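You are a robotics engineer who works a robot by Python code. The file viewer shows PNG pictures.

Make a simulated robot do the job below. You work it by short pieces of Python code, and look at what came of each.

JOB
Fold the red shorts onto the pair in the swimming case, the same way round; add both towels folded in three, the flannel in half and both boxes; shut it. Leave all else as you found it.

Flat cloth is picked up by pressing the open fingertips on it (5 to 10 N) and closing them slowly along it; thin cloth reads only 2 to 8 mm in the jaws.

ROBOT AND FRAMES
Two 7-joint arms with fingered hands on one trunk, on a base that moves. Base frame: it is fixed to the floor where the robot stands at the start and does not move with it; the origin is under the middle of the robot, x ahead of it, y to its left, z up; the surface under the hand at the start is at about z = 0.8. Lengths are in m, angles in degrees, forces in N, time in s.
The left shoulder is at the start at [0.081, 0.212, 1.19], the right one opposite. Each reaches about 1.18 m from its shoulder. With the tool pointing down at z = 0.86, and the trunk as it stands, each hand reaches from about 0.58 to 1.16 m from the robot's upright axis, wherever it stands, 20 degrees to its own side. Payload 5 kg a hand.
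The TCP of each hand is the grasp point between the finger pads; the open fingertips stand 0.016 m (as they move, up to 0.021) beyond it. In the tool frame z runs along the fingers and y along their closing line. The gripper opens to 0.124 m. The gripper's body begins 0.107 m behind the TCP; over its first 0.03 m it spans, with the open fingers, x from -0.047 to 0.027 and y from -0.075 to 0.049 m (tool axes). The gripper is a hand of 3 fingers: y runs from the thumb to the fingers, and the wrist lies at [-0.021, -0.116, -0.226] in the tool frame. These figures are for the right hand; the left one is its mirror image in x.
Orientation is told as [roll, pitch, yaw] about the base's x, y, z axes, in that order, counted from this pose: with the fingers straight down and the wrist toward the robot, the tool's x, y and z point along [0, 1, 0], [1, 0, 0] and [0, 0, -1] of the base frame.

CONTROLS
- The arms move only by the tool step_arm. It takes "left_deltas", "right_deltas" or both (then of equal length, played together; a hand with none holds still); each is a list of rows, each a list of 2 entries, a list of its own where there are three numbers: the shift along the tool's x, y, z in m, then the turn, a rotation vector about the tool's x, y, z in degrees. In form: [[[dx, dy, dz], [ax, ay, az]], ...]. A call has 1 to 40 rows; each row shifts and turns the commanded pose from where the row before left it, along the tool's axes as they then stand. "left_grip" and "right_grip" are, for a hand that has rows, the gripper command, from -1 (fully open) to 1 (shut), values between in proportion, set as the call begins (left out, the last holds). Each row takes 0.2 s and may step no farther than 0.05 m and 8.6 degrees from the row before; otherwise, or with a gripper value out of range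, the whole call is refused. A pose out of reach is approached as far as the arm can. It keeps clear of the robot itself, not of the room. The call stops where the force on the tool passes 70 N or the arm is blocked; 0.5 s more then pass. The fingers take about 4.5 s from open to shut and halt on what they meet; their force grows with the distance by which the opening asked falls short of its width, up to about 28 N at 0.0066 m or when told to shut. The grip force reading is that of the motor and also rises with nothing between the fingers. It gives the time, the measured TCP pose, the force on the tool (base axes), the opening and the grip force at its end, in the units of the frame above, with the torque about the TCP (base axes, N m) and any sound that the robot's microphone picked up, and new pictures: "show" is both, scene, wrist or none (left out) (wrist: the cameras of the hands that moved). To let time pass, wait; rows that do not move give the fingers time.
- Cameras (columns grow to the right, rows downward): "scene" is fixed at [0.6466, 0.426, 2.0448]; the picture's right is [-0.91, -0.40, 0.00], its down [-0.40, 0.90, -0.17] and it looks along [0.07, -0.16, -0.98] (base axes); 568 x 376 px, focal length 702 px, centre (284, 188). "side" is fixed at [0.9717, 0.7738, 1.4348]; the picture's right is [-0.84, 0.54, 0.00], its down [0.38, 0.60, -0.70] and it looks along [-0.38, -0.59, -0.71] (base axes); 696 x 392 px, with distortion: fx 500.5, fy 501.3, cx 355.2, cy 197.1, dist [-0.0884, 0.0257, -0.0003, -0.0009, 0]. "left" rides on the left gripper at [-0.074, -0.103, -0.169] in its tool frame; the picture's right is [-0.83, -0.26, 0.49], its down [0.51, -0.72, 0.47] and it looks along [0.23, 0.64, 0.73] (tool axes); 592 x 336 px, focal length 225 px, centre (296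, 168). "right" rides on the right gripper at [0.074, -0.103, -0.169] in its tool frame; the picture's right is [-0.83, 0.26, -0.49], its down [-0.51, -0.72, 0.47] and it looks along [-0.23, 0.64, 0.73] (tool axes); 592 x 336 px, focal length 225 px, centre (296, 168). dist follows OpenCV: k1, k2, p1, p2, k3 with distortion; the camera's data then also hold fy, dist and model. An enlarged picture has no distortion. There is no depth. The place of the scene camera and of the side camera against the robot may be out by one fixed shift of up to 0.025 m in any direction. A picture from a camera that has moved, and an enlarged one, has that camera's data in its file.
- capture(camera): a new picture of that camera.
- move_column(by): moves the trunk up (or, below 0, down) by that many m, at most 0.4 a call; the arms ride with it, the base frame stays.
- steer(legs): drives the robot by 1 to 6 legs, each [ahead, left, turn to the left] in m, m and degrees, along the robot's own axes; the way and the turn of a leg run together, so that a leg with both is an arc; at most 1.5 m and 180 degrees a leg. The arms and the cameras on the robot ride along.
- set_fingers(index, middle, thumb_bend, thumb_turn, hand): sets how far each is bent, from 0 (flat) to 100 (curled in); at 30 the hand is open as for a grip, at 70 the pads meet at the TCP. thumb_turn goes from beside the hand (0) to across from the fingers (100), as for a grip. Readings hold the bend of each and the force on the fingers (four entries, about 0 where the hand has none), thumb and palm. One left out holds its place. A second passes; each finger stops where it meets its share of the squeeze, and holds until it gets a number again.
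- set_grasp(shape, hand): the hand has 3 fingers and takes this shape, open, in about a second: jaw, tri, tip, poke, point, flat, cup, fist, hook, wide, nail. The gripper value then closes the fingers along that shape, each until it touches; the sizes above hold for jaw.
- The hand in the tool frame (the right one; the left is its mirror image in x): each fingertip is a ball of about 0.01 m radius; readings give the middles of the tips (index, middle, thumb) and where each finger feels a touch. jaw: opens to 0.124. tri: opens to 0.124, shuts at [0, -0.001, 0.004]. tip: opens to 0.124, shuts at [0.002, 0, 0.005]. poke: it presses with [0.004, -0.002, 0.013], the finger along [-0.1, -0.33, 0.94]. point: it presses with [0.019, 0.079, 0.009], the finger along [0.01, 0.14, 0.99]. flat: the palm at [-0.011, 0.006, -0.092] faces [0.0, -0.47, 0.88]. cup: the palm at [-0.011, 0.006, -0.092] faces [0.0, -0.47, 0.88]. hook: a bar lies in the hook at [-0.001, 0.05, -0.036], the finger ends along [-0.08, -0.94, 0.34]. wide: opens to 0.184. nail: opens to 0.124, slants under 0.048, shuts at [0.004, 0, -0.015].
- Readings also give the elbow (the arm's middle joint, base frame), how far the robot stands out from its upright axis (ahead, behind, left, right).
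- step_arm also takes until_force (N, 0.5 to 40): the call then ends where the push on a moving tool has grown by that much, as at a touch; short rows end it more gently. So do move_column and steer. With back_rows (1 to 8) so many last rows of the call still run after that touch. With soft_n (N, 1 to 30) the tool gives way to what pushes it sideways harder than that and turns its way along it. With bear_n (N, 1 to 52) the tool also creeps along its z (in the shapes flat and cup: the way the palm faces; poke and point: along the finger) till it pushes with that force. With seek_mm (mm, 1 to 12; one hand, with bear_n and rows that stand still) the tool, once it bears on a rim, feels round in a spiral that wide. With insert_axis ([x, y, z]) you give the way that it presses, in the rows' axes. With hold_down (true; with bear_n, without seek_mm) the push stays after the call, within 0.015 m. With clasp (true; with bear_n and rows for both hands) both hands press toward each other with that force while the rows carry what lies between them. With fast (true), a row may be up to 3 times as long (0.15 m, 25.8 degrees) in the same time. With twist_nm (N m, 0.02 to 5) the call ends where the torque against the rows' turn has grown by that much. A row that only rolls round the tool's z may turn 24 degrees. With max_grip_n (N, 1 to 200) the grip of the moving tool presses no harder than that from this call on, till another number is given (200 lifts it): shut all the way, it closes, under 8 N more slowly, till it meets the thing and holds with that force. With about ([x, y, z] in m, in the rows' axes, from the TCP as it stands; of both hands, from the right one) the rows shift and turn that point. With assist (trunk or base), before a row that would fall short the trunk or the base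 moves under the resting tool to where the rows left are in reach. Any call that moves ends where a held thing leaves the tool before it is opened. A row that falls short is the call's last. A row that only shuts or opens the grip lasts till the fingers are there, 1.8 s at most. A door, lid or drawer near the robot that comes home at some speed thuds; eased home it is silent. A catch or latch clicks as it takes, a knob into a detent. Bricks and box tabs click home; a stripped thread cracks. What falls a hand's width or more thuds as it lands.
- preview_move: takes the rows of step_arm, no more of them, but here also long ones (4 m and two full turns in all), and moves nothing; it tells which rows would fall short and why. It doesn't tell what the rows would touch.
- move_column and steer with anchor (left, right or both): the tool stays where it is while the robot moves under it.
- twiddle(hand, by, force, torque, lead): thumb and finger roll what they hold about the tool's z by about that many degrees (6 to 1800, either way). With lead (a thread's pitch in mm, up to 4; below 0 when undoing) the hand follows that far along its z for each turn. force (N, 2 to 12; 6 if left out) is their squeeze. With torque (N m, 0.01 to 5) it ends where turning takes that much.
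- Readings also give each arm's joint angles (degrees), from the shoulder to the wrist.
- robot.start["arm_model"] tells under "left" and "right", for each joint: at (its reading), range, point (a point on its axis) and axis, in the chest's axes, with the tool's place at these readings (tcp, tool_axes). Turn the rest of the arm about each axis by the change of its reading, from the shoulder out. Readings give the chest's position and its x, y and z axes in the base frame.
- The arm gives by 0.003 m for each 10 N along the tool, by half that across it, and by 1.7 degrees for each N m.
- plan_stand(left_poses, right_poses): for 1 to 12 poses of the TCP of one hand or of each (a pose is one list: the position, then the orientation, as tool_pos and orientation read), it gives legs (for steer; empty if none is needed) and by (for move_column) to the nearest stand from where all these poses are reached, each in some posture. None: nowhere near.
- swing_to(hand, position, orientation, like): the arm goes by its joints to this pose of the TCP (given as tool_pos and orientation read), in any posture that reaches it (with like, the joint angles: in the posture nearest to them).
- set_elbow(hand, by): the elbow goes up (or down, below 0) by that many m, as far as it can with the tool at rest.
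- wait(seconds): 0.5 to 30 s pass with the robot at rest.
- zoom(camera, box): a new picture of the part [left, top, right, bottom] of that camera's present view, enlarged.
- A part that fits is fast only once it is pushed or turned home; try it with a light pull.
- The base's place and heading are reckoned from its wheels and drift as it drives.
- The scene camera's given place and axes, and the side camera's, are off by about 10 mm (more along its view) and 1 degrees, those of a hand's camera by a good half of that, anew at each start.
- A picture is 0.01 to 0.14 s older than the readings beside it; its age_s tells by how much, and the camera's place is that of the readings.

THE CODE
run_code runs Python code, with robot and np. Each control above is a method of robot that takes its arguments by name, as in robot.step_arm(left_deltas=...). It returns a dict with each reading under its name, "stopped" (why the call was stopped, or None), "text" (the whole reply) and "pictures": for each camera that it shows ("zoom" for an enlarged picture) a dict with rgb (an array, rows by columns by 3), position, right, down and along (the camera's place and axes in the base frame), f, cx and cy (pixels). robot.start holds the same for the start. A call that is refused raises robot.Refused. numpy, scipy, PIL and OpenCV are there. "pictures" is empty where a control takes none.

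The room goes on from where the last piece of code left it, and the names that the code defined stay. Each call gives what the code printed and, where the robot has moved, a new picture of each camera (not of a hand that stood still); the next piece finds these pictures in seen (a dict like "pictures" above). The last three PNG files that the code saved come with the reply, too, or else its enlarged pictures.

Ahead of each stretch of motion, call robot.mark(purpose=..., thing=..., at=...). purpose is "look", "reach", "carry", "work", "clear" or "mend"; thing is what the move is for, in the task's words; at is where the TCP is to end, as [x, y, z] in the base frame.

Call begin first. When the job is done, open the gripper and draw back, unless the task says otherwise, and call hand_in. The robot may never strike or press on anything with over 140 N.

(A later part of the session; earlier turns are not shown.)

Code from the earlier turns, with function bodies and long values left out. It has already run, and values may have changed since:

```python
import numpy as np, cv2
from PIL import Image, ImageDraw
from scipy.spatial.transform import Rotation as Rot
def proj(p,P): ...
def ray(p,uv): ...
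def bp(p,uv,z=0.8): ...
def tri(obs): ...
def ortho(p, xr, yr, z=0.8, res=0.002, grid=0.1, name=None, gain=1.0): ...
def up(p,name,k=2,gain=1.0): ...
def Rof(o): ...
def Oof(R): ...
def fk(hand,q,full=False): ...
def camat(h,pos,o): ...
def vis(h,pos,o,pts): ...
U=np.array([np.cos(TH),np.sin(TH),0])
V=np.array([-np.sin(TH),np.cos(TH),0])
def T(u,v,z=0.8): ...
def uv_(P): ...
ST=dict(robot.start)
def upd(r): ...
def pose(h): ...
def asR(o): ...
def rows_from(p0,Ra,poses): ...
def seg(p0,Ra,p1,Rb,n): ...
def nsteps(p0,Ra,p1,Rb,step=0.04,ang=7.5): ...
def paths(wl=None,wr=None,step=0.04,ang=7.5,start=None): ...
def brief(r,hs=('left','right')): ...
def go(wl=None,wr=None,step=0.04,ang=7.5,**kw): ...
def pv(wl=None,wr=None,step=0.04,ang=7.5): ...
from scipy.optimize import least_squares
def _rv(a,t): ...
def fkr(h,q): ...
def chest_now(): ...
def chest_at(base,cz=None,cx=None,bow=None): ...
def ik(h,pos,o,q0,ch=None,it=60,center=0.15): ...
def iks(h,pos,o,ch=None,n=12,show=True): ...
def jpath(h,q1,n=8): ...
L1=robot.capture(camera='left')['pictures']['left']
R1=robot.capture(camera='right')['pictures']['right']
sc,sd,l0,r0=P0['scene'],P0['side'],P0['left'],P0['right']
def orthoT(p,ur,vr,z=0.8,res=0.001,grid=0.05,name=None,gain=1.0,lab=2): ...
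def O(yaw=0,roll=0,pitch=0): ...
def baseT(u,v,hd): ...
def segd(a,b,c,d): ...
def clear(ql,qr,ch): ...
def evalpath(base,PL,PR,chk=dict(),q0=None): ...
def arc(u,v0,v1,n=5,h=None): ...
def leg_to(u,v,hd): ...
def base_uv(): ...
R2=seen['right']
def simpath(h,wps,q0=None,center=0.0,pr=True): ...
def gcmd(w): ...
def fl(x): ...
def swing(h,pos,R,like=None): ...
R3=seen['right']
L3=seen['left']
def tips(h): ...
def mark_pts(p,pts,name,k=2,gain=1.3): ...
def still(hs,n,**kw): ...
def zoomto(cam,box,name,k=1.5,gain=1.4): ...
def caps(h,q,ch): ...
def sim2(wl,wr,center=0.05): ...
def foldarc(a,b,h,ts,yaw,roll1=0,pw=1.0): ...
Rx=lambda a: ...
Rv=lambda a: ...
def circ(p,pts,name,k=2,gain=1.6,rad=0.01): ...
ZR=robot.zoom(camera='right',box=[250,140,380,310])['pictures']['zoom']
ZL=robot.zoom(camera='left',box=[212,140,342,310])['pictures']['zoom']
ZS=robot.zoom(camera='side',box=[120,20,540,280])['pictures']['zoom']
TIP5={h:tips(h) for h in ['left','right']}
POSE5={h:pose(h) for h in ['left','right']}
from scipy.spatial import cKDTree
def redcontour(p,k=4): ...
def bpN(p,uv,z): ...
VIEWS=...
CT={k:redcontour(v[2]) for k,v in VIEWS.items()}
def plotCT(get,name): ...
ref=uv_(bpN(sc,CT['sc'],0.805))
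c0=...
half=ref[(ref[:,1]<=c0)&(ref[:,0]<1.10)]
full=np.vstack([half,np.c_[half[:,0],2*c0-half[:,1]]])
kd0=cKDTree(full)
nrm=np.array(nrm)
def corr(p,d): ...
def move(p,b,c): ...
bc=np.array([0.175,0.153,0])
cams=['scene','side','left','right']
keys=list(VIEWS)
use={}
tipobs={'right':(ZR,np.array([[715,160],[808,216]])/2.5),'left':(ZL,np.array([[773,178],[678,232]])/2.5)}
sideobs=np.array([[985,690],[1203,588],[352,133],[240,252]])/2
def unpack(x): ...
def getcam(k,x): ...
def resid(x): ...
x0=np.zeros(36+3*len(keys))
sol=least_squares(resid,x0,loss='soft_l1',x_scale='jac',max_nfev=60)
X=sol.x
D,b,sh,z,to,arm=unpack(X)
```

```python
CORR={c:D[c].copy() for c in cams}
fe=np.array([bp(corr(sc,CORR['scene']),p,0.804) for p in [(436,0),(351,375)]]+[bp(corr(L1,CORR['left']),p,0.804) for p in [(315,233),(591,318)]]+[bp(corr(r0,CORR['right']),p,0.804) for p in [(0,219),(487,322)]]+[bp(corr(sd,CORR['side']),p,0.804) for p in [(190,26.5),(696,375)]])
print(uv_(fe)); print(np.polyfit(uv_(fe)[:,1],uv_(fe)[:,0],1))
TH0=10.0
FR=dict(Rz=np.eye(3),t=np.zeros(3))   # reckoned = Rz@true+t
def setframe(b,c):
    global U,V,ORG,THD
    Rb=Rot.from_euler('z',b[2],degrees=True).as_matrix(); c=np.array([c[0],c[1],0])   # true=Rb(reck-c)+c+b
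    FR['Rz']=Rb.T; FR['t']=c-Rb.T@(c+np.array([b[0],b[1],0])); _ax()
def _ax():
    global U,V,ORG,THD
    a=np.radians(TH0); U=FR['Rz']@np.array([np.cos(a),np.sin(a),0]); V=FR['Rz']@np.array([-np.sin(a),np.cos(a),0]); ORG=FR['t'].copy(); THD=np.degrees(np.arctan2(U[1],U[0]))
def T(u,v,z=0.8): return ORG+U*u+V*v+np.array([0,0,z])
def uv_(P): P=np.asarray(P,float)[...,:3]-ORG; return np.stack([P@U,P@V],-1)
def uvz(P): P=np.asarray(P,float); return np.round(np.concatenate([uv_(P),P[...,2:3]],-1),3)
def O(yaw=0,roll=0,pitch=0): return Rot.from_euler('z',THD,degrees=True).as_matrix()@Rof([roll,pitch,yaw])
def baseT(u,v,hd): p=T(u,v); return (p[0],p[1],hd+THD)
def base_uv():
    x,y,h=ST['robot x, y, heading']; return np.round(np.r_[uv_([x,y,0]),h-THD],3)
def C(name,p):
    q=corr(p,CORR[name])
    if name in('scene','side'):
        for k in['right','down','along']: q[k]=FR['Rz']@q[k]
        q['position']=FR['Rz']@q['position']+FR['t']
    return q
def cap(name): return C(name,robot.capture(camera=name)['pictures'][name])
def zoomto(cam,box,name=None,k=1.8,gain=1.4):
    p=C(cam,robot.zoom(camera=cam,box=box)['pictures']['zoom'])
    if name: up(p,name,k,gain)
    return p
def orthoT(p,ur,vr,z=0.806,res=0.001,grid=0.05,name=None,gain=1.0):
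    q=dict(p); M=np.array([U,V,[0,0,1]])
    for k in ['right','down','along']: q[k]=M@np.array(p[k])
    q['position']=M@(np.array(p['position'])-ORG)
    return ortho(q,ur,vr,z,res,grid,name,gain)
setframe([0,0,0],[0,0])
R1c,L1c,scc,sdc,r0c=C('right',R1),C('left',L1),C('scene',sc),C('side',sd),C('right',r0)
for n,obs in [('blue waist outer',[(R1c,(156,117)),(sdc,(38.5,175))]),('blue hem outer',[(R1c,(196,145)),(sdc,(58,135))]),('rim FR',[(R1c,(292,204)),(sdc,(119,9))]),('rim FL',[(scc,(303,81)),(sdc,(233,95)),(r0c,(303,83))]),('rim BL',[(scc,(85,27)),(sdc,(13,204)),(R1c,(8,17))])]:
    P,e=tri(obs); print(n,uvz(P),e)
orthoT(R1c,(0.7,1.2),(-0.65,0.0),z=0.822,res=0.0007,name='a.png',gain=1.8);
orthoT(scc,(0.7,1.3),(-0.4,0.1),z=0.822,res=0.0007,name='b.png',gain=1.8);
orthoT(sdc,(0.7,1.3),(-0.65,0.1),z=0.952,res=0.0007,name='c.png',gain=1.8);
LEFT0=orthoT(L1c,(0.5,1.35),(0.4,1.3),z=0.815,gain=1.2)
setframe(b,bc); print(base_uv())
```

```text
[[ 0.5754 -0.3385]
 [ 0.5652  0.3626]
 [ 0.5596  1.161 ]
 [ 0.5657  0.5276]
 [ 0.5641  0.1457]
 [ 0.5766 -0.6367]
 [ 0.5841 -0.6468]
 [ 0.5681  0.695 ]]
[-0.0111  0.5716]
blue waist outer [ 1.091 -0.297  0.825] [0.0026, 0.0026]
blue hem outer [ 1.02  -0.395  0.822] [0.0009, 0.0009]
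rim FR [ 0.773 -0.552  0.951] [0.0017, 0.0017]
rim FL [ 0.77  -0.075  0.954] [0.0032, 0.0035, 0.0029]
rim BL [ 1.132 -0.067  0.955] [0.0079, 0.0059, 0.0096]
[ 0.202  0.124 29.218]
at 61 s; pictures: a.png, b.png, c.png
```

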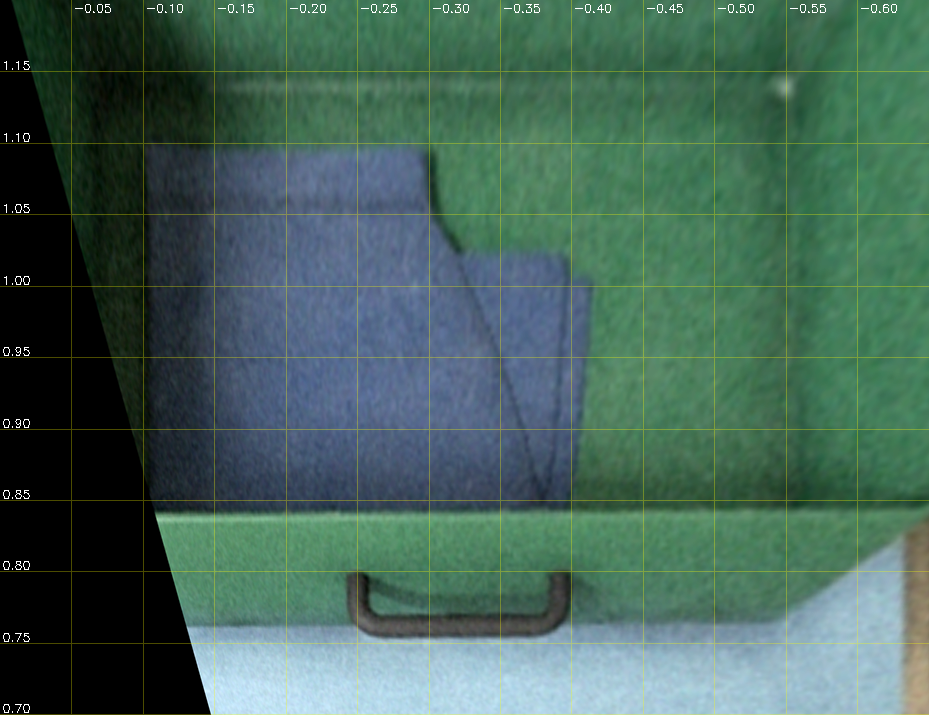

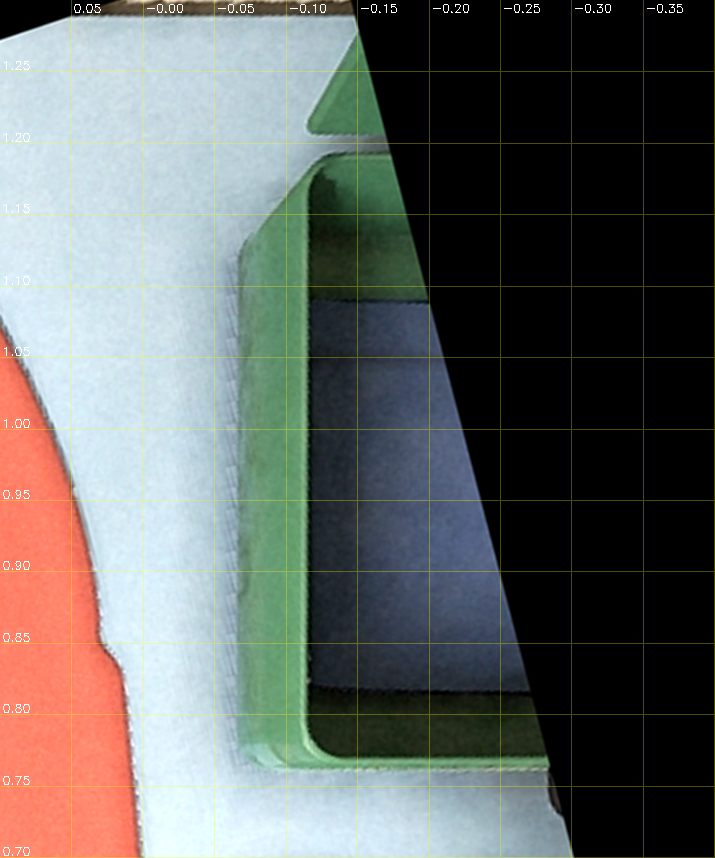

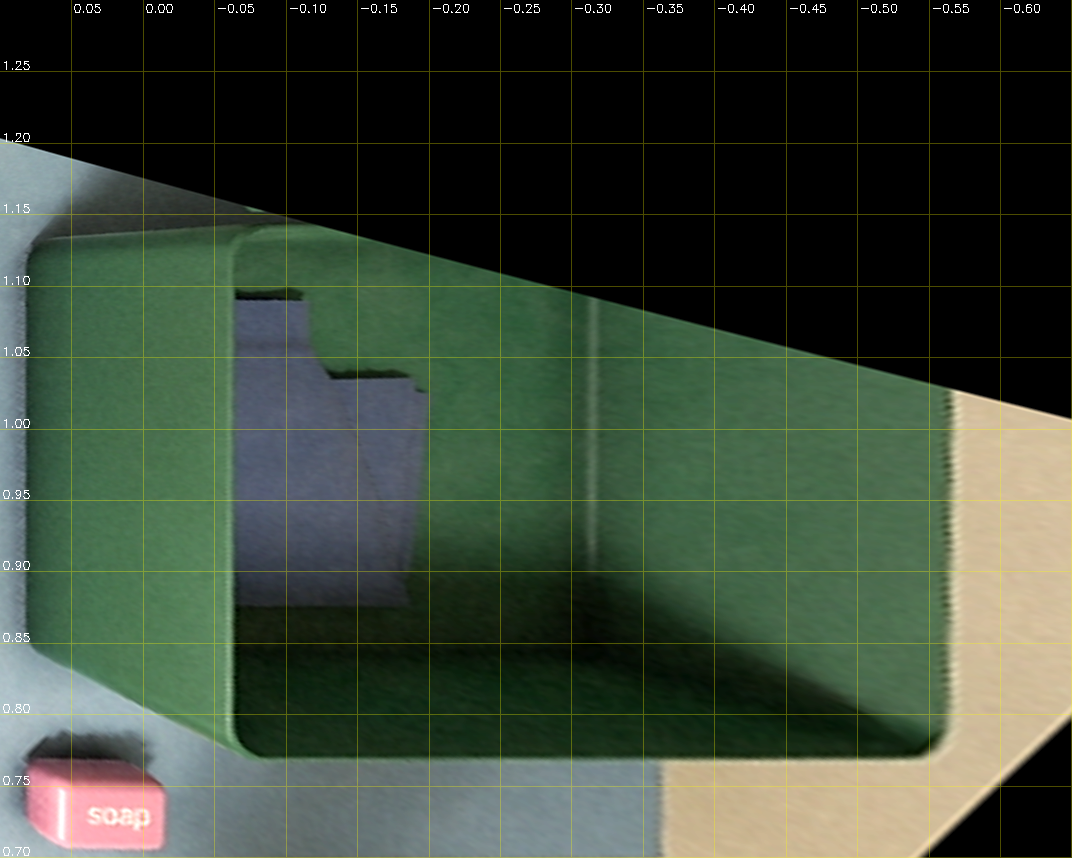

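```python
def OP(yaw,pitch=0,roll=0):
    "yaw first, then pitch about the table's v axis (+: wrist away from the robot), roll about u (+: wrist to the right)"
    return Rot.from_rotvec(U*np.radians(roll)).as_matrix()@Rot.from_rotvec(V*np.radians(pitch)).as_matrix()@O(yaw)
print(OP(0,20)@np.array([-0.021,-0.116,-0.226])@U)
CHK=dict(cz=1.303,cx=0.036,bow=21.7)
PLs=[(T(0.865,0.295,0.82),OP(-12)),(T(0.9,0.29,1.1),OP(-12)),(T(0.95,0.2,1.25),OP(-12)),(T(1.02,-0.14,1.25),OP(-12)),(T(1.09,-0.14,1.09),OP(-12)),(T(0.96,-0.14,0.98),OP(-12,10)),(T(0.845,-0.14,0.845),OP(-12,20))]
PRs=[(p-V*0.205,OP(12,pt)) for (p,_),pt in zip(PLs,[0,0,0,0,0,10,20])]
res=[]
for bu in [0.15,0.2,0.25,0.3]:
    for bv,hd in [(0.124,29),(0.124,10),(0.124,0),(0.124,-10),(0.05,0),(-0.03,0),(-0.1,0),(-0.1,10)]:
        w,_=evalpath((bu,bv,hd),PLs,PRs,CHK); res.append((w,bu,bv,hd))
for r in res:
    if r[0]['err']<0.005: print(r)
```

```text
-0.03170779161956424
({'err': 0.0, 'marg': 13.091, 'clr': 0.053, 'elb': 1.079}, 0.15, 0.124, 0)
({'err': 0.0, 'marg': 27.253, 'clr': 0.053, 'elb': 1.066}, 0.15, 0.124, -10)
({'err': 0.0, 'marg': 23.436, 'clr': 0.053, 'elb': 1.069}, 0.15, 0.05, 0)
({'err': 0.0, 'marg': 28.338, 'clr': 0.053, 'elb': 1.062}, 0.15, -0.03, 0)
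({'err': 0.0, 'marg': 27.493, 'clr': 0.053, 'elb': 1.061}, 0.15, -0.1, 0)
({'err': 0.0, 'marg': 25.306, 'clr': 0.053, 'elb': 1.067}, 0.15, -0.1, 10)
({'err': 0.0, 'marg': 4.115, 'clr': 0.053, 'elb': 1.086}, 0.2, 0.124, 10)
({'err': 0.0, 'marg': 19.165, 'clr': 0.053, 'elb': 1.074}, 0.2, 0.124, 0)
({'err': 0.0, 'marg': 20.78, 'clr': 0.053, 'elb': 1.06}, 0.2, 0.124, -10)
({'err': 0.0, 'marg': 26.926, 'clr': 0.053, 'elb': 1.062}, 0.2, 0.05, 0)
({'err': 0.0, 'marg': 25.13, 'clr': 0.053, 'elb': 1.055}, 0.2, -0.03, 0)
({'err': 0.0, 'marg': 24.125, 'clr': 0.053, 'elb': 1.053}, 0.2, -0.1, 0)
({'err': 0.0, 'marg': 22.106, 'clr': 0.053, 'elb': 1.061}, 0.2, -0.1, 10)
({'err': 0.0, 'marg': 9.571, 'clr': 0.053, 'elb': 1.083}, 0.25, 0.124, 10)
({'err': 0.0, 'marg': 18.688, 'clr': 0.053, 'elb': 1.068}, 0.25, 0.124, 0)
({'err': 0.0, 'marg': 13.521, 'clr': 0.053, 'elb': 1.052}, 0.25, 0.124, -10)
({'err': 0.0, 'marg': 19.492, 'clr': 0.053, 'elb': 1.055}, 0.25, 0.05, 0)
({'err': 0.0, 'marg': 21.937, 'clr': 0.053, 'elb': 1.047}, 0.25, -0.03, 0)
({'err': 0.0, 'marg': 20.854, 'clr': 0.053, 'elb': 1.044}, 0.25, -0.1, 0)
({'err': 0.0, 'marg': 18.828, 'clr': 0.053, 'elb': 1.052}, 0.25, -0.1, 10)
({'err': 0.0, 'marg': 8.737, 'clr': 0.053, 'elb': 1.082}, 0.3, 0.124, 10)
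({'err': 0.0, 'marg': 11.502, 'clr': 0.053, 'elb': 1.06}, 0.3, 0.124, 0)
({'err': 0.0, 'marg': 6.509, 'clr': 0.053, 'elb': 1.043}, 0.3, 0.124, -10)
({'err': 0.0, 'marg': 12.366, 'clr': 0.053, 'elb': 1.044}, 0.3, 0.05, 0)
({'err': 0.0, 'marg': 15.223, 'clr': 0.053, 'elb': 1.036}, 0.3, -0.03, 0)
({'err': 0.0, 'marg': 17.581, 'clr': 0.053, 'elb': 1.034}, 0.3, -0.1, 0)
({'err': 0.0, 'marg': 15.588, 'clr': 0.053, 'elb': 1.043}, 0.3, -0.1, 10)
at 61 s; pictures: none, as the robot has not moved
```

```python
robot.mark(purpose='reach',thing='red shorts',at=fl(T(0.865,0.295,0.82)))
lg=leg_to(0.2,0.03,0); print(lg)
r=upd(robot.steer(legs=[lg],anchor='both')); brief(r); print(base_uv())
wl=[(T(0.86,0.295,0.92),OP(-12))]; wr=[(T(0.86,0.085,0.92),OP(12))]
sim2(wl,wr); pv(wl,wr)
```

```text
[-0.025583969756829993, -0.09105144744447319, -29.21756349904537]
t 66.0 stopped: None
  left [0.6834, 0.5365, 1.0194] uv [0.775 0.4  ] [-0.1, 0.0, -10.7] F [-0.1, -0.3, 0.2] w 0.0799 g 0.0 elb [0.1679, 0.7529, 1.2781] q [77.9, 86.9, -62.3, 126.3, 71.9, -51.2, 22.3]
  right [0.8499, 0.139, 1.051] uv [ 0.861 -0.022] [-0.1, 0.1, 34.1] F [0.1, 0.0, 0.2] w 0.0785 g 0.0 elb [0.6719, -0.33, 1.0811] q [76.2, 36.4, -49.9, 120.8, 46.2, -90.5, 40.5]
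  base [0.1942, 0.0533, 11.0] chest [0.2278, 0.0646, 1.3035]
[ 0.201  0.022 -0.282]
L [ 75.  66. -66. 119.  47. -60.  46.] e0.000 m25 [0.45 0.66] 1.17 | R [ 72.  26. -64. 113.  27. -89.  58.] e0.000 m26 [ 0.61 -0.36] 1.03 clr 0.058
5 rows: every row is in reach
left fingertips at the last pose, as now bent (base frame): [[0.836, 0.439, 0.915], [0.836, 0.464, 0.915], [0.736, 0.45, 0.916]]
right fingertips at the last pose, as now bent (base frame): [[0.87, 0.27, 0.915], [0.88, 0.248, 0.915], [0.782, 0.223, 0.916]]
at 66 s; pictures: scene, right, left, side
```

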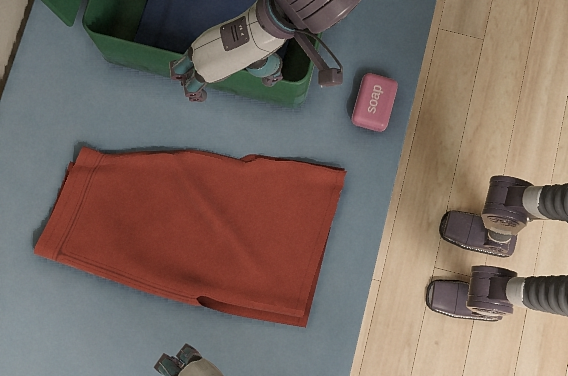

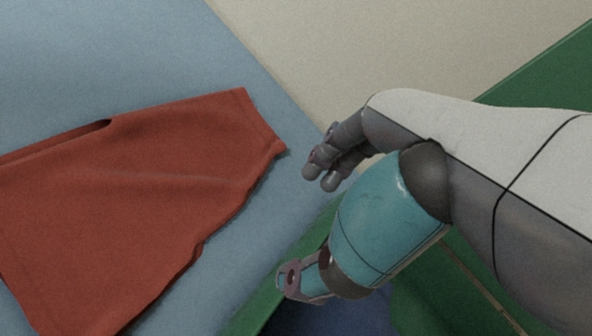

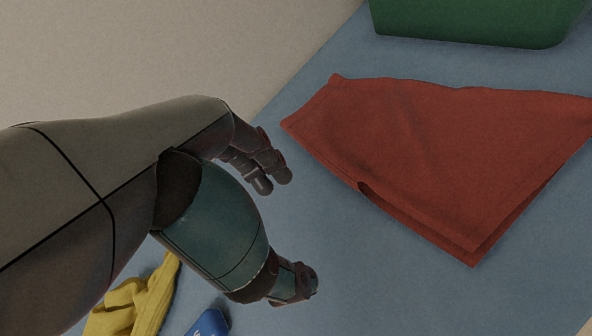

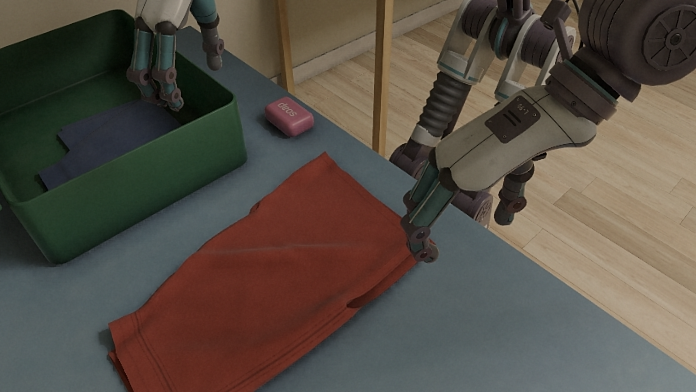

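```python
def nudge(du,dv,dth,c):
    "hand-camera measurements (u,v) need +du,+dv,+dth about c to be true"
    global U,V,ORG
    a=np.radians(dth); R2=np.array([[np.cos(a),-np.sin(a)],[np.sin(a),np.cos(a)]]); c=np.array(c)
    inv=lambda w:T(*(R2.T@(np.array(w)-c-[du,dv])+c),0)
    o=inv([0,0]); Un=inv([1,0])-o; FR['Rz']=Rot.from_euler('z',np.degrees(np.arctan2(Un[1],Un[0]))-TH0,degrees=True).as_matrix(); FR['t']=o; _ax()
def normals(P):
    kd=cKDTree(P); return kd,np.array([np.linalg.eigh(np.cov(P[kd.query(p,k=5)[1]].T))[1][:,0] for p in P])
def register(Pref,Ps,c):
    kd,n=normals(Pref)
    def f(x):
        a=np.radians(x[2]); Q=(Ps-c)@np.array([[np.cos(a),np.sin(a)],[-np.sin(a),np.cos(a)]])+c+x[:2]; i=kd.query(Q)[1]
        return np.r_[((Q-Pref[i])*n[i]).sum(1)/0.004,x/[0.02,0.02,1.5]]
    return least_squares(f,np.zeros(3),loss='cauchy').x
P6={k:cap(k) for k in cams}
Cn={k:uv_(bpN(P6[k],redcontour(P6[k]),0.812)) for k in cams}
cc=np.array([0.88,0.2])
for k in ['left','right','side']: print(k,register(Cn['scene'],Cn[k][Cn[k][:,0]<1.08],cc))
x=register(Cn['scene'],np.vstack([Cn[k][Cn[k][:,0]<1.08] for k in['left','right']]),cc); print(x)
orthoT(P6['scene'],(0.62,1.2),(-0.1,0.45),z=0.812,res=0.0007,name='b.png',gain=1.5);
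```

```text
left [-0.0025  0.0011  0.3601]
right [-0.0048  0.0072  0.1339]
side [-0.0013  0.0002  0.134 ]
[-0.0031  0.0036  0.4811]
at 66 s; pictures: b.png
```

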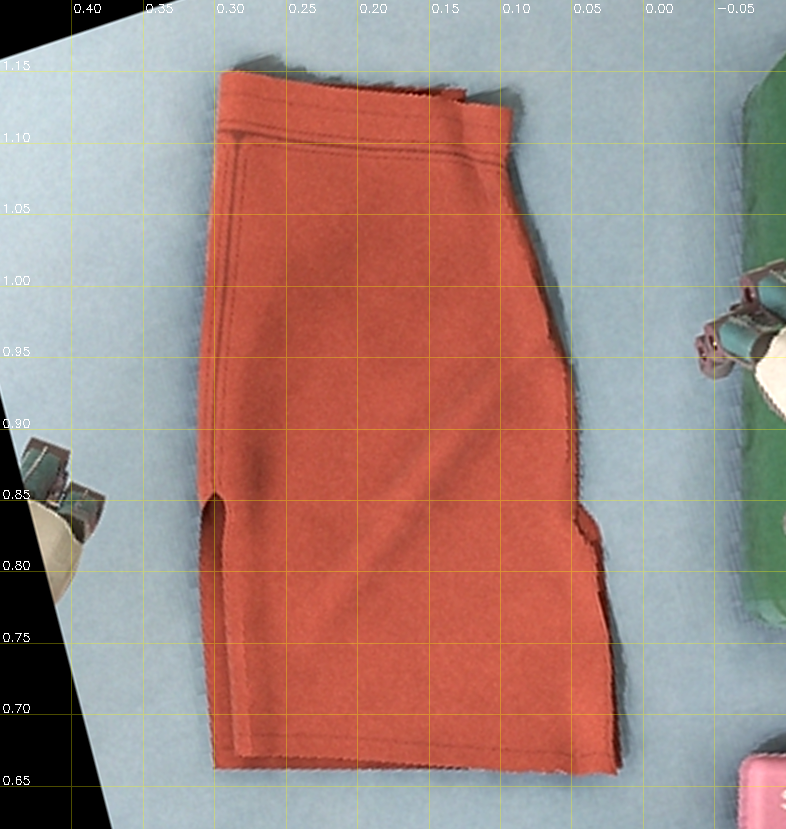

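```python
nudge(*x,cc)
wl=[(T(0.865,0.275,0.92),OP(-13)),(T(0.872,0.273,0.845),OP(-13))]; wr=[(T(0.865,0.078,0.93),OP(13)),(T(0.868,0.078,0.845),OP(13))]
pv(wl,wr)
r=go(wl,wr,step=[0.03,0.02],left_grip=gcmd(0.07),right_grip=gcmd(0.07))
r=go([(T(0.872,0.273,0.81),None)],[(T(0.868,0.078,0.81),None)],step=0.004,until_force=3)
r=still(['left','right'],6,bear_n=8)
```

```text
8 rows: every row is in reach
left fingertips at the last pose, as now bent (base frame): [[0.856, 0.416, 0.84], [0.857, 0.441, 0.84], [0.756, 0.429, 0.841]]
right fingertips at the last pose, as now bent (base frame): [[0.882, 0.262, 0.84], [0.892, 0.241, 0.84], [0.794, 0.215, 0.841]]
t 68.8 stopped: None
  left [0.8071, 0.4272, 0.8456] uv [0.872 0.272] [-0.1, 0.0, -2.3] F [0.0, -0.3, -0.5] w 0.0696 g 0.1 elb [0.3331, 0.7059, 1.128] q [70.0, 60.0, -67.7, 113.4, 40.3, -56.3, 46.1]
  right [0.8401, 0.2359, 0.8451] uv [0.868 0.078] [0.1, 0.1, 23.9] F [0.2, 0.0, 0.3] w 0.0703 g 0.1 elb [0.6341, -0.2509, 0.984] q [65.1, 25.5, -62.7, 108.7, 21.3, -82.2, 53.5]
  base [0.1943, 0.0533, 11.0] chest [0.228, 0.0643, 1.3036]
   ["left joints allow a turn about the tool's z of: [210.0, -130.0]", "right joints allow a turn about the tool's z of: [50.0, -220.0]"]
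t 70.9 stopped: stopped in row 8 (right hand): the force on the tool changed by as much as was asked; the commanded pose now lies on the row's line, as far along as the tool got
  left [0.8074, 0.4277, 0.8222] uv [0.872 0.273] [-0.1, -0.1, -2.3] F [0.0, -0.1, 0.4] w 0.07 g 0.1 elb [0.3342, 0.7031, 1.12] q [69.1, 59.3, -69.0, 111.8, 38.4, -54.3, 46.9]
  right [0.8393, 0.2359, 0.8226] uv [0.868 0.078] [0.0, -0.1, 23.9] F [0.2, -0.4, 2.8] w 0.0709 g 0.1 elb [0.628, -0.2532, 0.978] q [64.1, 25.6, -63.8, 107.4, 19.8, -80.1, 54.0]
  base [0.1942, 0.0533, 11.0] chest [0.2276, 0.0641, 1.3031]
   ["left joints allow a turn about the tool's z of: [210.0, -130.0]", "right joints allow a turn about the tool's z of: [50.0, -220.0]", "stopped in row 8 (right hand): the force on the tool changed by as much as was asked; the commanded pose now lies on the row's line, as far along as the tool got"]
t 72.7 stopped: None
  left [0.8075, 0.4274, 0.8202] uv [0.872 0.272] [0.0, -0.4, -2.3] F [0.3, 0.9, 7.7] w 0.07 g 0.0 elb [0.3331, 0.702, 1.119] q [68.8, 59.2, -68.9, 111.7, 37.8, -53.9, 47.0]
  right [0.84, 0.2359, 0.8215] uv [0.868 0.078] [-0.1, -0.4, 23.9] F [-0.1, -0.9, 8.5] w 0.0703 g 0.1 elb [0.6271, -0.2529, 0.977] q [64.0, 25.5, -63.9, 107.2, 19.3, -79.7, 54.0]
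  base [0.1942, 0.0533, 11.0] chest [0.2265, 0.0636, 1.3031]
   ["left joints allow a turn about the tool's z of: [210.0, -130.0]", "right joints allow a turn about the tool's z of: [50.0, -220.0]"]
   left ff [0.0, 0.0, 0.0, 0.0, 0.1, 0.1] tipz [0.815  0.8151 0.8158]
   right ff [0.1, 0.0, 0.0, 0.1, 0.1, 0.0] tipz [0.8166 0.8176 0.8162]
at 73 s; pictures: scene, right, left, side
```

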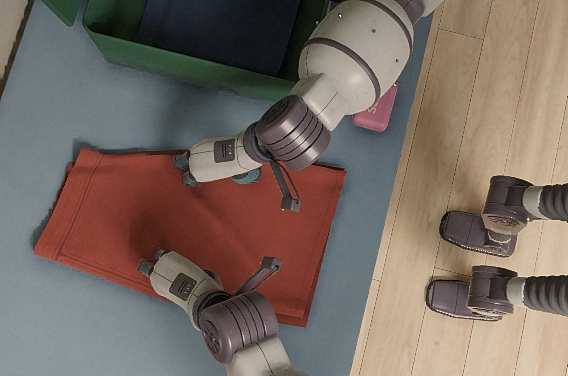

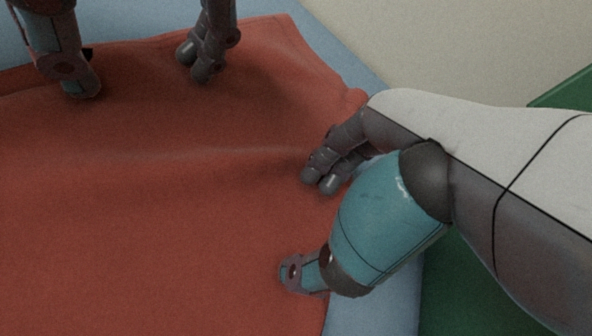

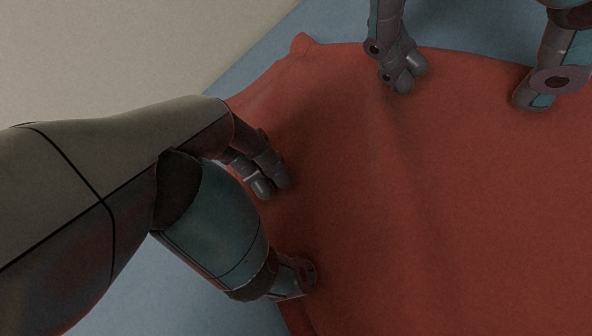

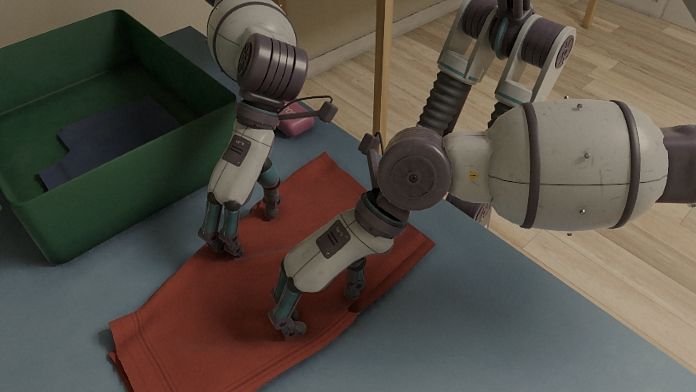

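```python
robot.mark(purpose='work',thing='red shorts',at=fl(T(0.872,0.273,0.82)))
r=still(['left','right'],14,bear_n=8,left_grip=1,right_grip=1)
print(r['left_fingertips'],r['right_fingertips'])
zoomto('side',[200,220,420,392],'a.png',1.6,1.9);
```

```text
t 78.8 stopped: None
  left [0.8073, 0.4271, 0.8206] uv [0.872 0.272] [-0.1, -0.3, -2.3] F [0.7, -0.6, 8.9] w 0.0 g 27.6 elb [0.3331, 0.702, 1.119] q [68.7, 59.2, -68.8, 111.7, 38.1, -54.0, 46.9]
  right [0.8394, 0.2365, 0.8225] uv [0.868 0.079] [0.2, 0.0, 23.9] F [0.5, 2.3, 7.2] w 0.0 g 27.6 elb [0.628, -0.252, 0.977] q [64.0, 25.4, -63.6, 107.2, 19.9, -79.9, 53.9]
  base [0.1942, 0.0533, 11.0] chest [0.2268, 0.0637, 1.3031]
   ["left joints allow a turn about the tool's z of: [210.0, -130.0]", "right joints allow a turn about the tool's z of: [50.0, -220.0]"]
   left ff [0.0, 0.0, 0.0, 0.0, 0.0, 0.0] tipz [0.8157 0.815  0.816 ]
   right ff [0.0, 0.0, 0.1, 0.0, 0.0, 0.1] tipz [0.818  0.817  0.8176]
[[-0.01, 0.0066, 0.005], [0.014, 0.0055, 0.0056], [-0.0021, -0.0163, 0.0045]] [[0.0083, 0.0028, 0.0045], [-0.0148, 0.0065, 0.0054], [-0.0003, -0.0204, 0.0049]]
at 79 s; pictures: scene, right, left, side, a.png
```

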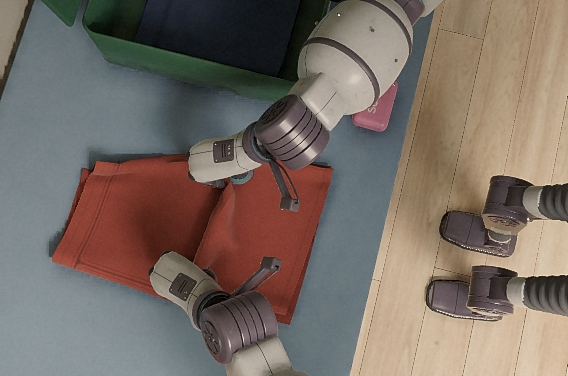

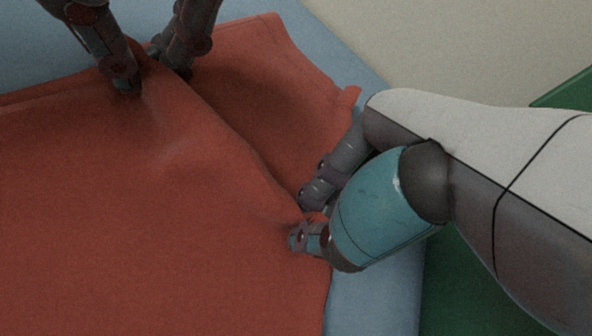

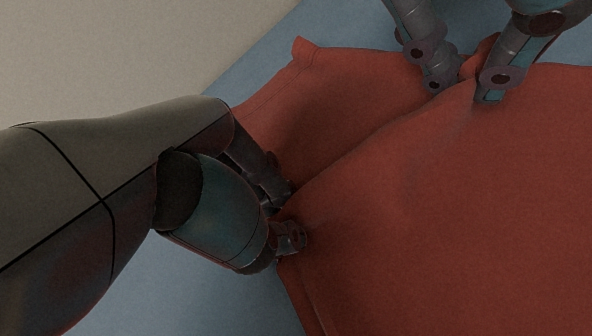

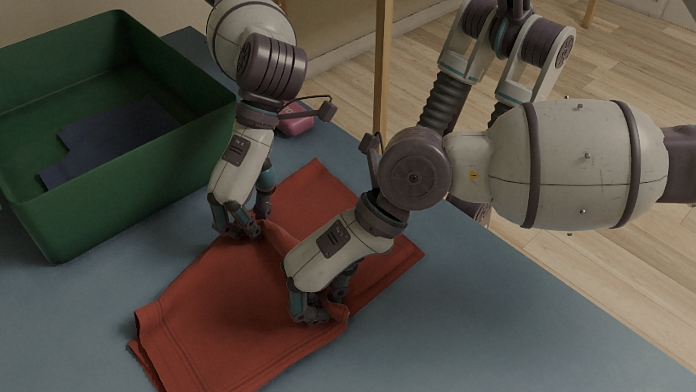

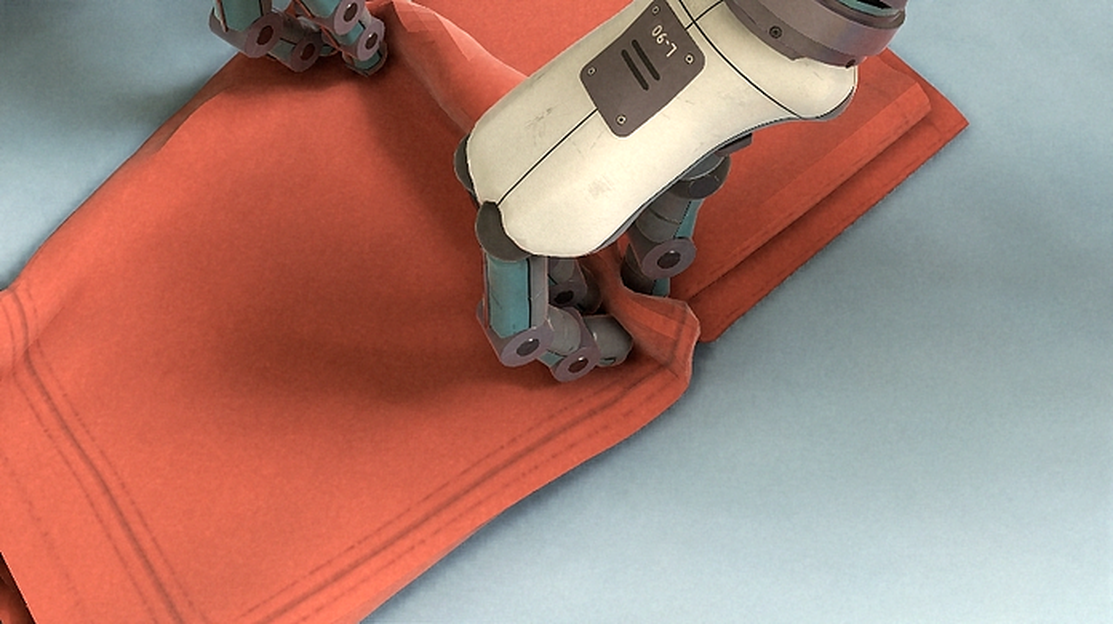

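```python
robot.mark(purpose='carry',thing='red shorts',at=fl(T(0.845,-0.14,0.845)))
wl=[(T(0.875,0.274,0.92),OP(-13)),(T(0.89,0.274,1.13),OP(-13))]; wr=[(T(0.872,0.078,0.922),OP(13)),(T(0.887,0.078,1.132),OP(13))]
sim2(wl,wr)
r=go(wl,wr,step=[0.015,0.025])
```

```text
L [ 75.  62. -66. 117.  47. -62.  44.] e0.000 m27 [0.46 0.64] 1.16 | R [ 71.  25. -61. 112.  27. -89.  54.] e0.000 m26 [ 0.6  -0.36] 1.02 clr 0.048
L [ 93.  61. -59. 117.  65. -78.  39.] e0.000 m27 [0.5  0.64] 1.23 | R [  91.   24.  -58.  112.   45. -100.   56.] e0.000 m15 [ 0.68 -0.35] 1.15 clr 0.048
t 82.5 stopped: None
  left [0.8259, 0.4318, 1.124] uv [0.891 0.273] [-0.1, 0.4, -2.2] F [0.1, -3.8, -1.3] w 0.0 g 28.2 elb [0.3769, 0.7169, 1.2231] q [91.7, 60.2, -58.4, 117.2, 64.3, -78.4, 39.3]
  right [0.8583, 0.2398, 1.1269] uv [0.887 0.079] [-0.1, 0.1, 23.8] F [-0.6, 3.7, -1.2] w 0.0 g 28.2 elb [0.726, -0.1938, 1.1089] q [84.9, 20.2, -51.0, 112.6, 39.7, -104.9, 51.0]
  base [0.1942, 0.0532, 11.0] chest [0.2278, 0.0642, 1.3031]
   ["left joints allow a turn about the tool's z of: [200.0, -130.0]", "right joints allow a turn about the tool's z of: [140.0, -220.0]"]
at 83 s; pictures: scene, right, left, side
```

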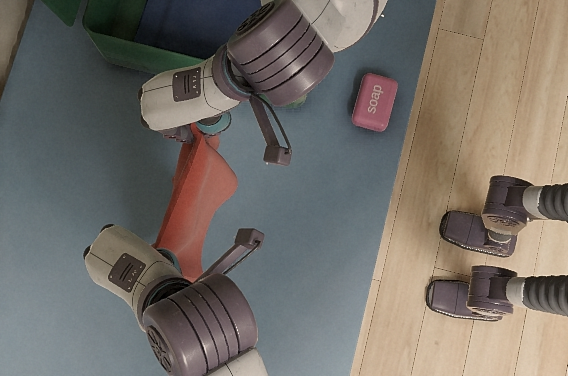

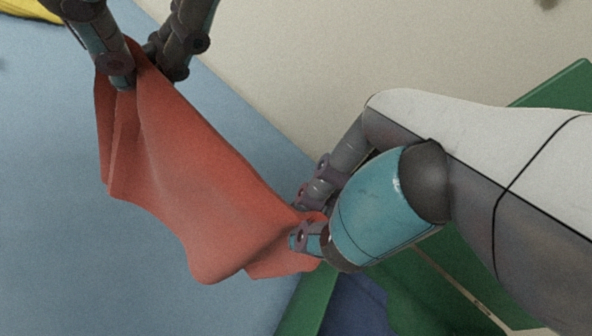

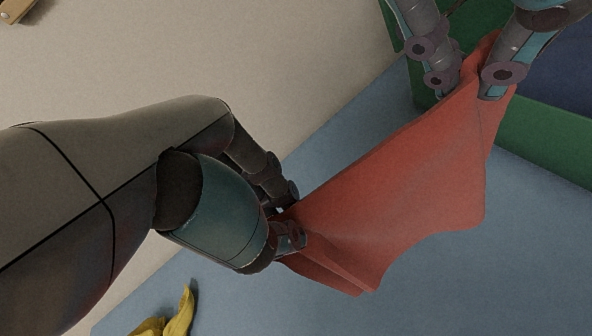

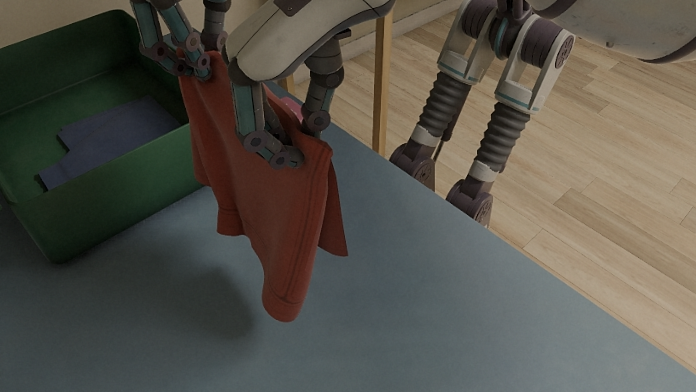

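```python
za=zoomto('side',[150,40,400,340],'a.png',1.8,2.0); zb=zoomto('right',[70,20,350,300],'b.png',1.8,1.5); zc=zoomto('left',[250,20,560,310],'c.png',1.8,1.8)
H={k:cap(k) for k in cams}
```

```text
at 87 s; pictures: a.png, b.png, c.png
```

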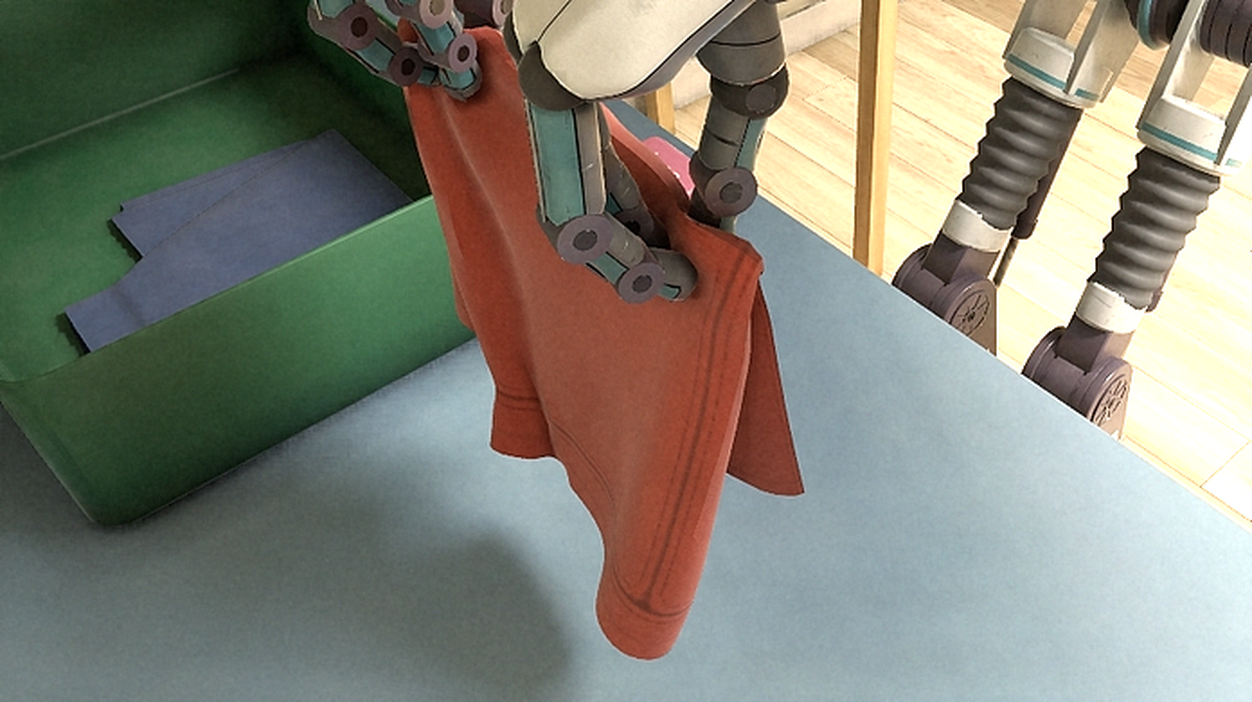

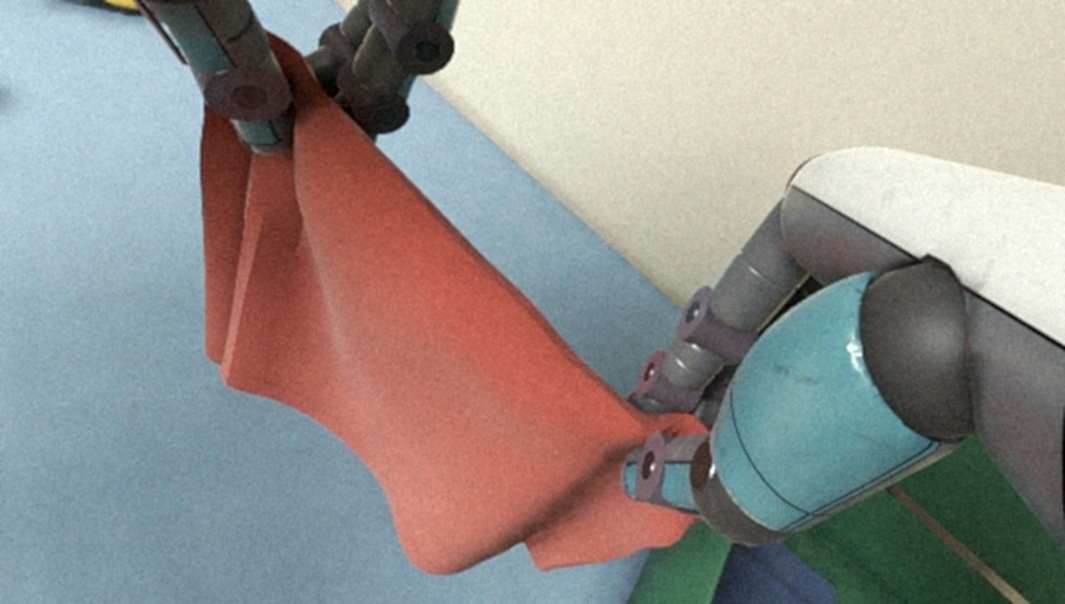

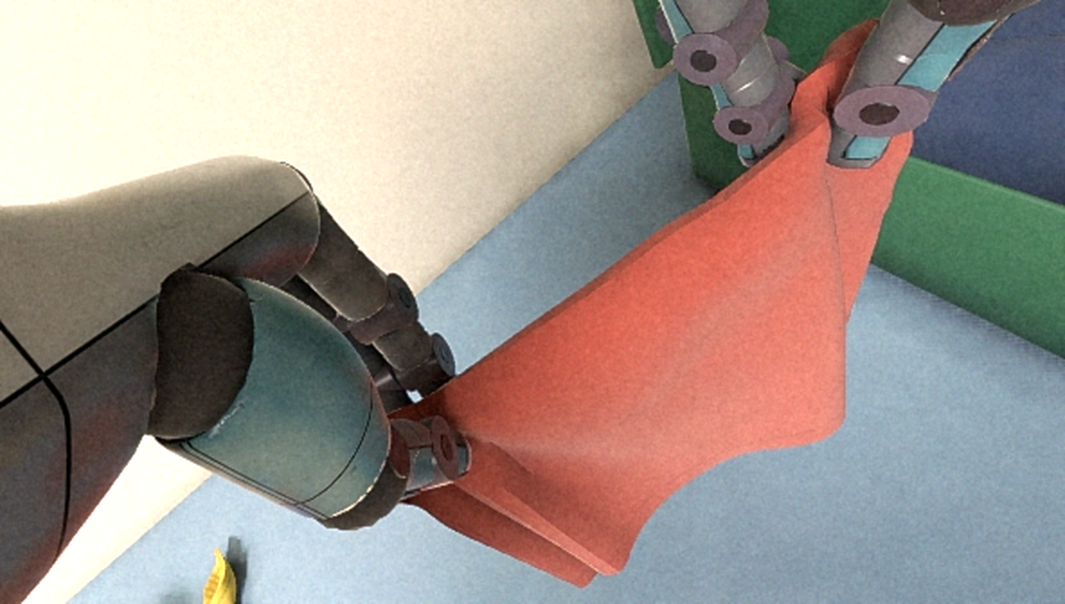

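```python
SEP=0.192
def both(lst,sep,yaw=13):
    wl=[(T(u,v,z),OP(-yaw,pt)) for u,v,z,pt in lst]; wr=[(T(u,v-sep,z),OP(yaw,pt)) for u,v,z,pt in lst]; return wl,wr
carry=[(0.93,0.26,1.21,0),(0.99,0.18,1.255,0),(1.05,-0.05,1.255,0),(1.075,-0.138,1.235,0),(1.09,-0.138,1.10,0)]
lay=[(1.095,-0.138,1.07,0),(1.055,-0.138,1.0,3),(0.99,-0.138,0.95,9),(0.92,-0.138,0.9,15),(0.87,-0.138,0.865,20),(0.845,-0.138,0.85,22)]
wl,wr=both(carry+lay,SEP); sim2(wl,wr,center=0.01); pv(wl,wr)
```

```text
L [100.  54. -57. 109.  68. -85.  36.] e0.000 m30 [0.55 0.61] 1.25 | R [  93.   19.  -48.  105.   45. -106.   47.] e0.000 m9 [ 0.7  -0.31] 1.17 clr 0.044
L [106.  41. -60.  98.  66. -88.  37.] e0.000 m27 [0.63 0.53] 1.28 | R [  97.   24.  -45.   97.   50. -102.   38.] e0.000 m13 [ 0.7  -0.35] 1.21 clr 0.044
L [112.  16. -67.  79.  59. -87.  44.] e0.000 m28 [0.72 0.34] 1.31 | R [ 96.  39. -40.  87.  58. -93.  18.] e0.000 m22 [ 0.63 -0.47] 1.22 clr 0.044
L [113.   6. -69.  68.  56. -83.  44.] e0.000 m29 [0.73 0.25] 1.32 | R [ 95.  43. -39.  79.  61. -88.   9.] e0.000 m27 [ 0.61 -0.5 ] 1.22 clr 0.044
L [104.   7. -74.  69.  51. -75.  47.] e0.000 m30 [0.73 0.26] 1.25 | R [ 85.  44. -41.  80.  58. -78.   9.] e0.000 m37 [ 0.59 -0.5 ] 1.16 clr 0.044
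L [103.   7. -75.  68.  50. -73.  47.] e0.000 m30 [0.73 0.26] 1.23 | R [ 83.  44. -41.  79.  58. -75.   8.] e0.000 m40 [ 0.59 -0.5 ] 1.15 clr 0.044
L [ 98.   9. -77.  73.  48. -74.  51.] e0.000 m32 [0.72 0.28] 1.19 | R [ 76.  47. -42.  84.  58. -73.  11.] e0.000 m42 [ 0.55 -0.52] 1.12 clr 0.044
L [ 94.  11. -78.  80.  50. -77.  55.] e0.000 m34 [0.71 0.3 ] 1.16 | R [ 71.  51. -42.  91.  60. -75.  14.] e0.000 m40 [ 0.52 -0.54] 1.11 clr 0.044
L [ 90.  13. -79.  87.  51. -80.  59.] e0.000 m35 [0.69 0.31] 1.13 | R [ 65.  55. -43.  97.  62. -76.  18.] e0.000 m39 [ 0.48 -0.57] 1.1 clr 0.044
L [ 87.  14. -80.  90.  53. -81.  62.] e0.000 m34 [0.68 0.32] 1.1 | R [ 61.  58. -44. 100.  64. -76.  20.] e0.000 m39 [ 0.45 -0.58] 1.1 clr 0.044
L [ 86.  15. -81.  92.  53. -81.  63.] e0.000 m34 [0.68 0.32] 1.09 | R [ 59.  59. -44. 102.  65. -76.  21.] e0.000 m39 [ 0.44 -0.58] 1.1 clr 0.044
32 rows: every row is in reach
left fingertips at the last pose, as now bent (base frame): [[0.864, 0.01, 0.844], [0.863, 0.034, 0.842], [0.842, 0.019, 0.853]]
right fingertips at the last pose, as now bent (base frame): [[0.892, -0.162, 0.845], [0.904, -0.182, 0.842], [0.876, -0.179, 0.854]]
at 87 s; pictures: scene, side
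```

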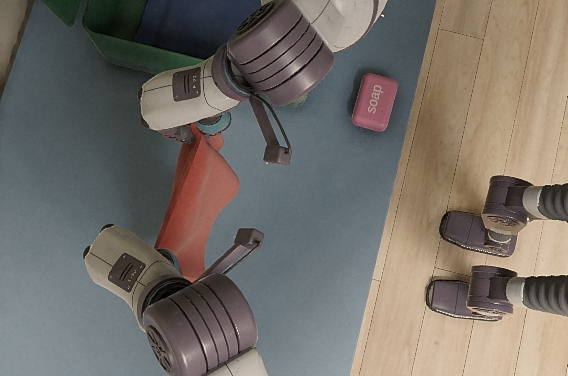

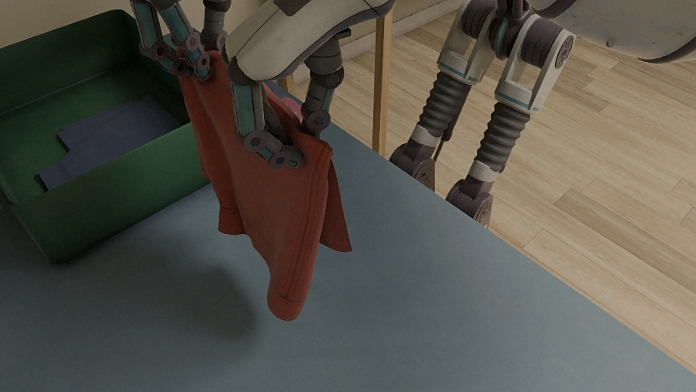

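```python
carry=[(0.93,0.26,1.21,0),(0.99,0.18,1.255,0),(1.05,-0.05,1.255,0),(1.07,-0.136,1.225,0),(1.08,-0.138,1.10,0)]
wl,wr=both(carry,SEP)
r=go(wl,wr,step=0.025)
zoomto('side',[0,0,300,260],'a.png',1.6,1.9);
```

```text
t 93.3 stopped: None
  left [1.0895, 0.0642, 1.1016] uv [ 1.081 -0.137] [0.0, -0.1, -2.1] F [-0.1, -0.5, -1.1] w 0.0 g 28.2 elb [0.6648, 0.3941, 1.2338] q [102.7, 7.2, -71.3, 70.8, 48.6, -77.6, 46.9]
  right [1.1256, -0.127, 1.1012] uv [ 1.081 -0.332] [-0.2, -0.1, 23.9] F [0.4, 0.5, -0.7] w 0.0 g 28.5 elb [0.6711, -0.3849, 1.146] q [82.4, 43.7, -36.7, 81.9, 56.4, -79.7, 8.1]
  base [0.1943, 0.0532, 11.0] chest [0.228, 0.064, 1.3041]
   ["left joints allow a turn about the tool's z of: [90.0, -90.0]", "right joints allow a turn about the tool's z of: [80.0, -100.0]"]
at 94 s; pictures: scene, right, left, side, a.png
```

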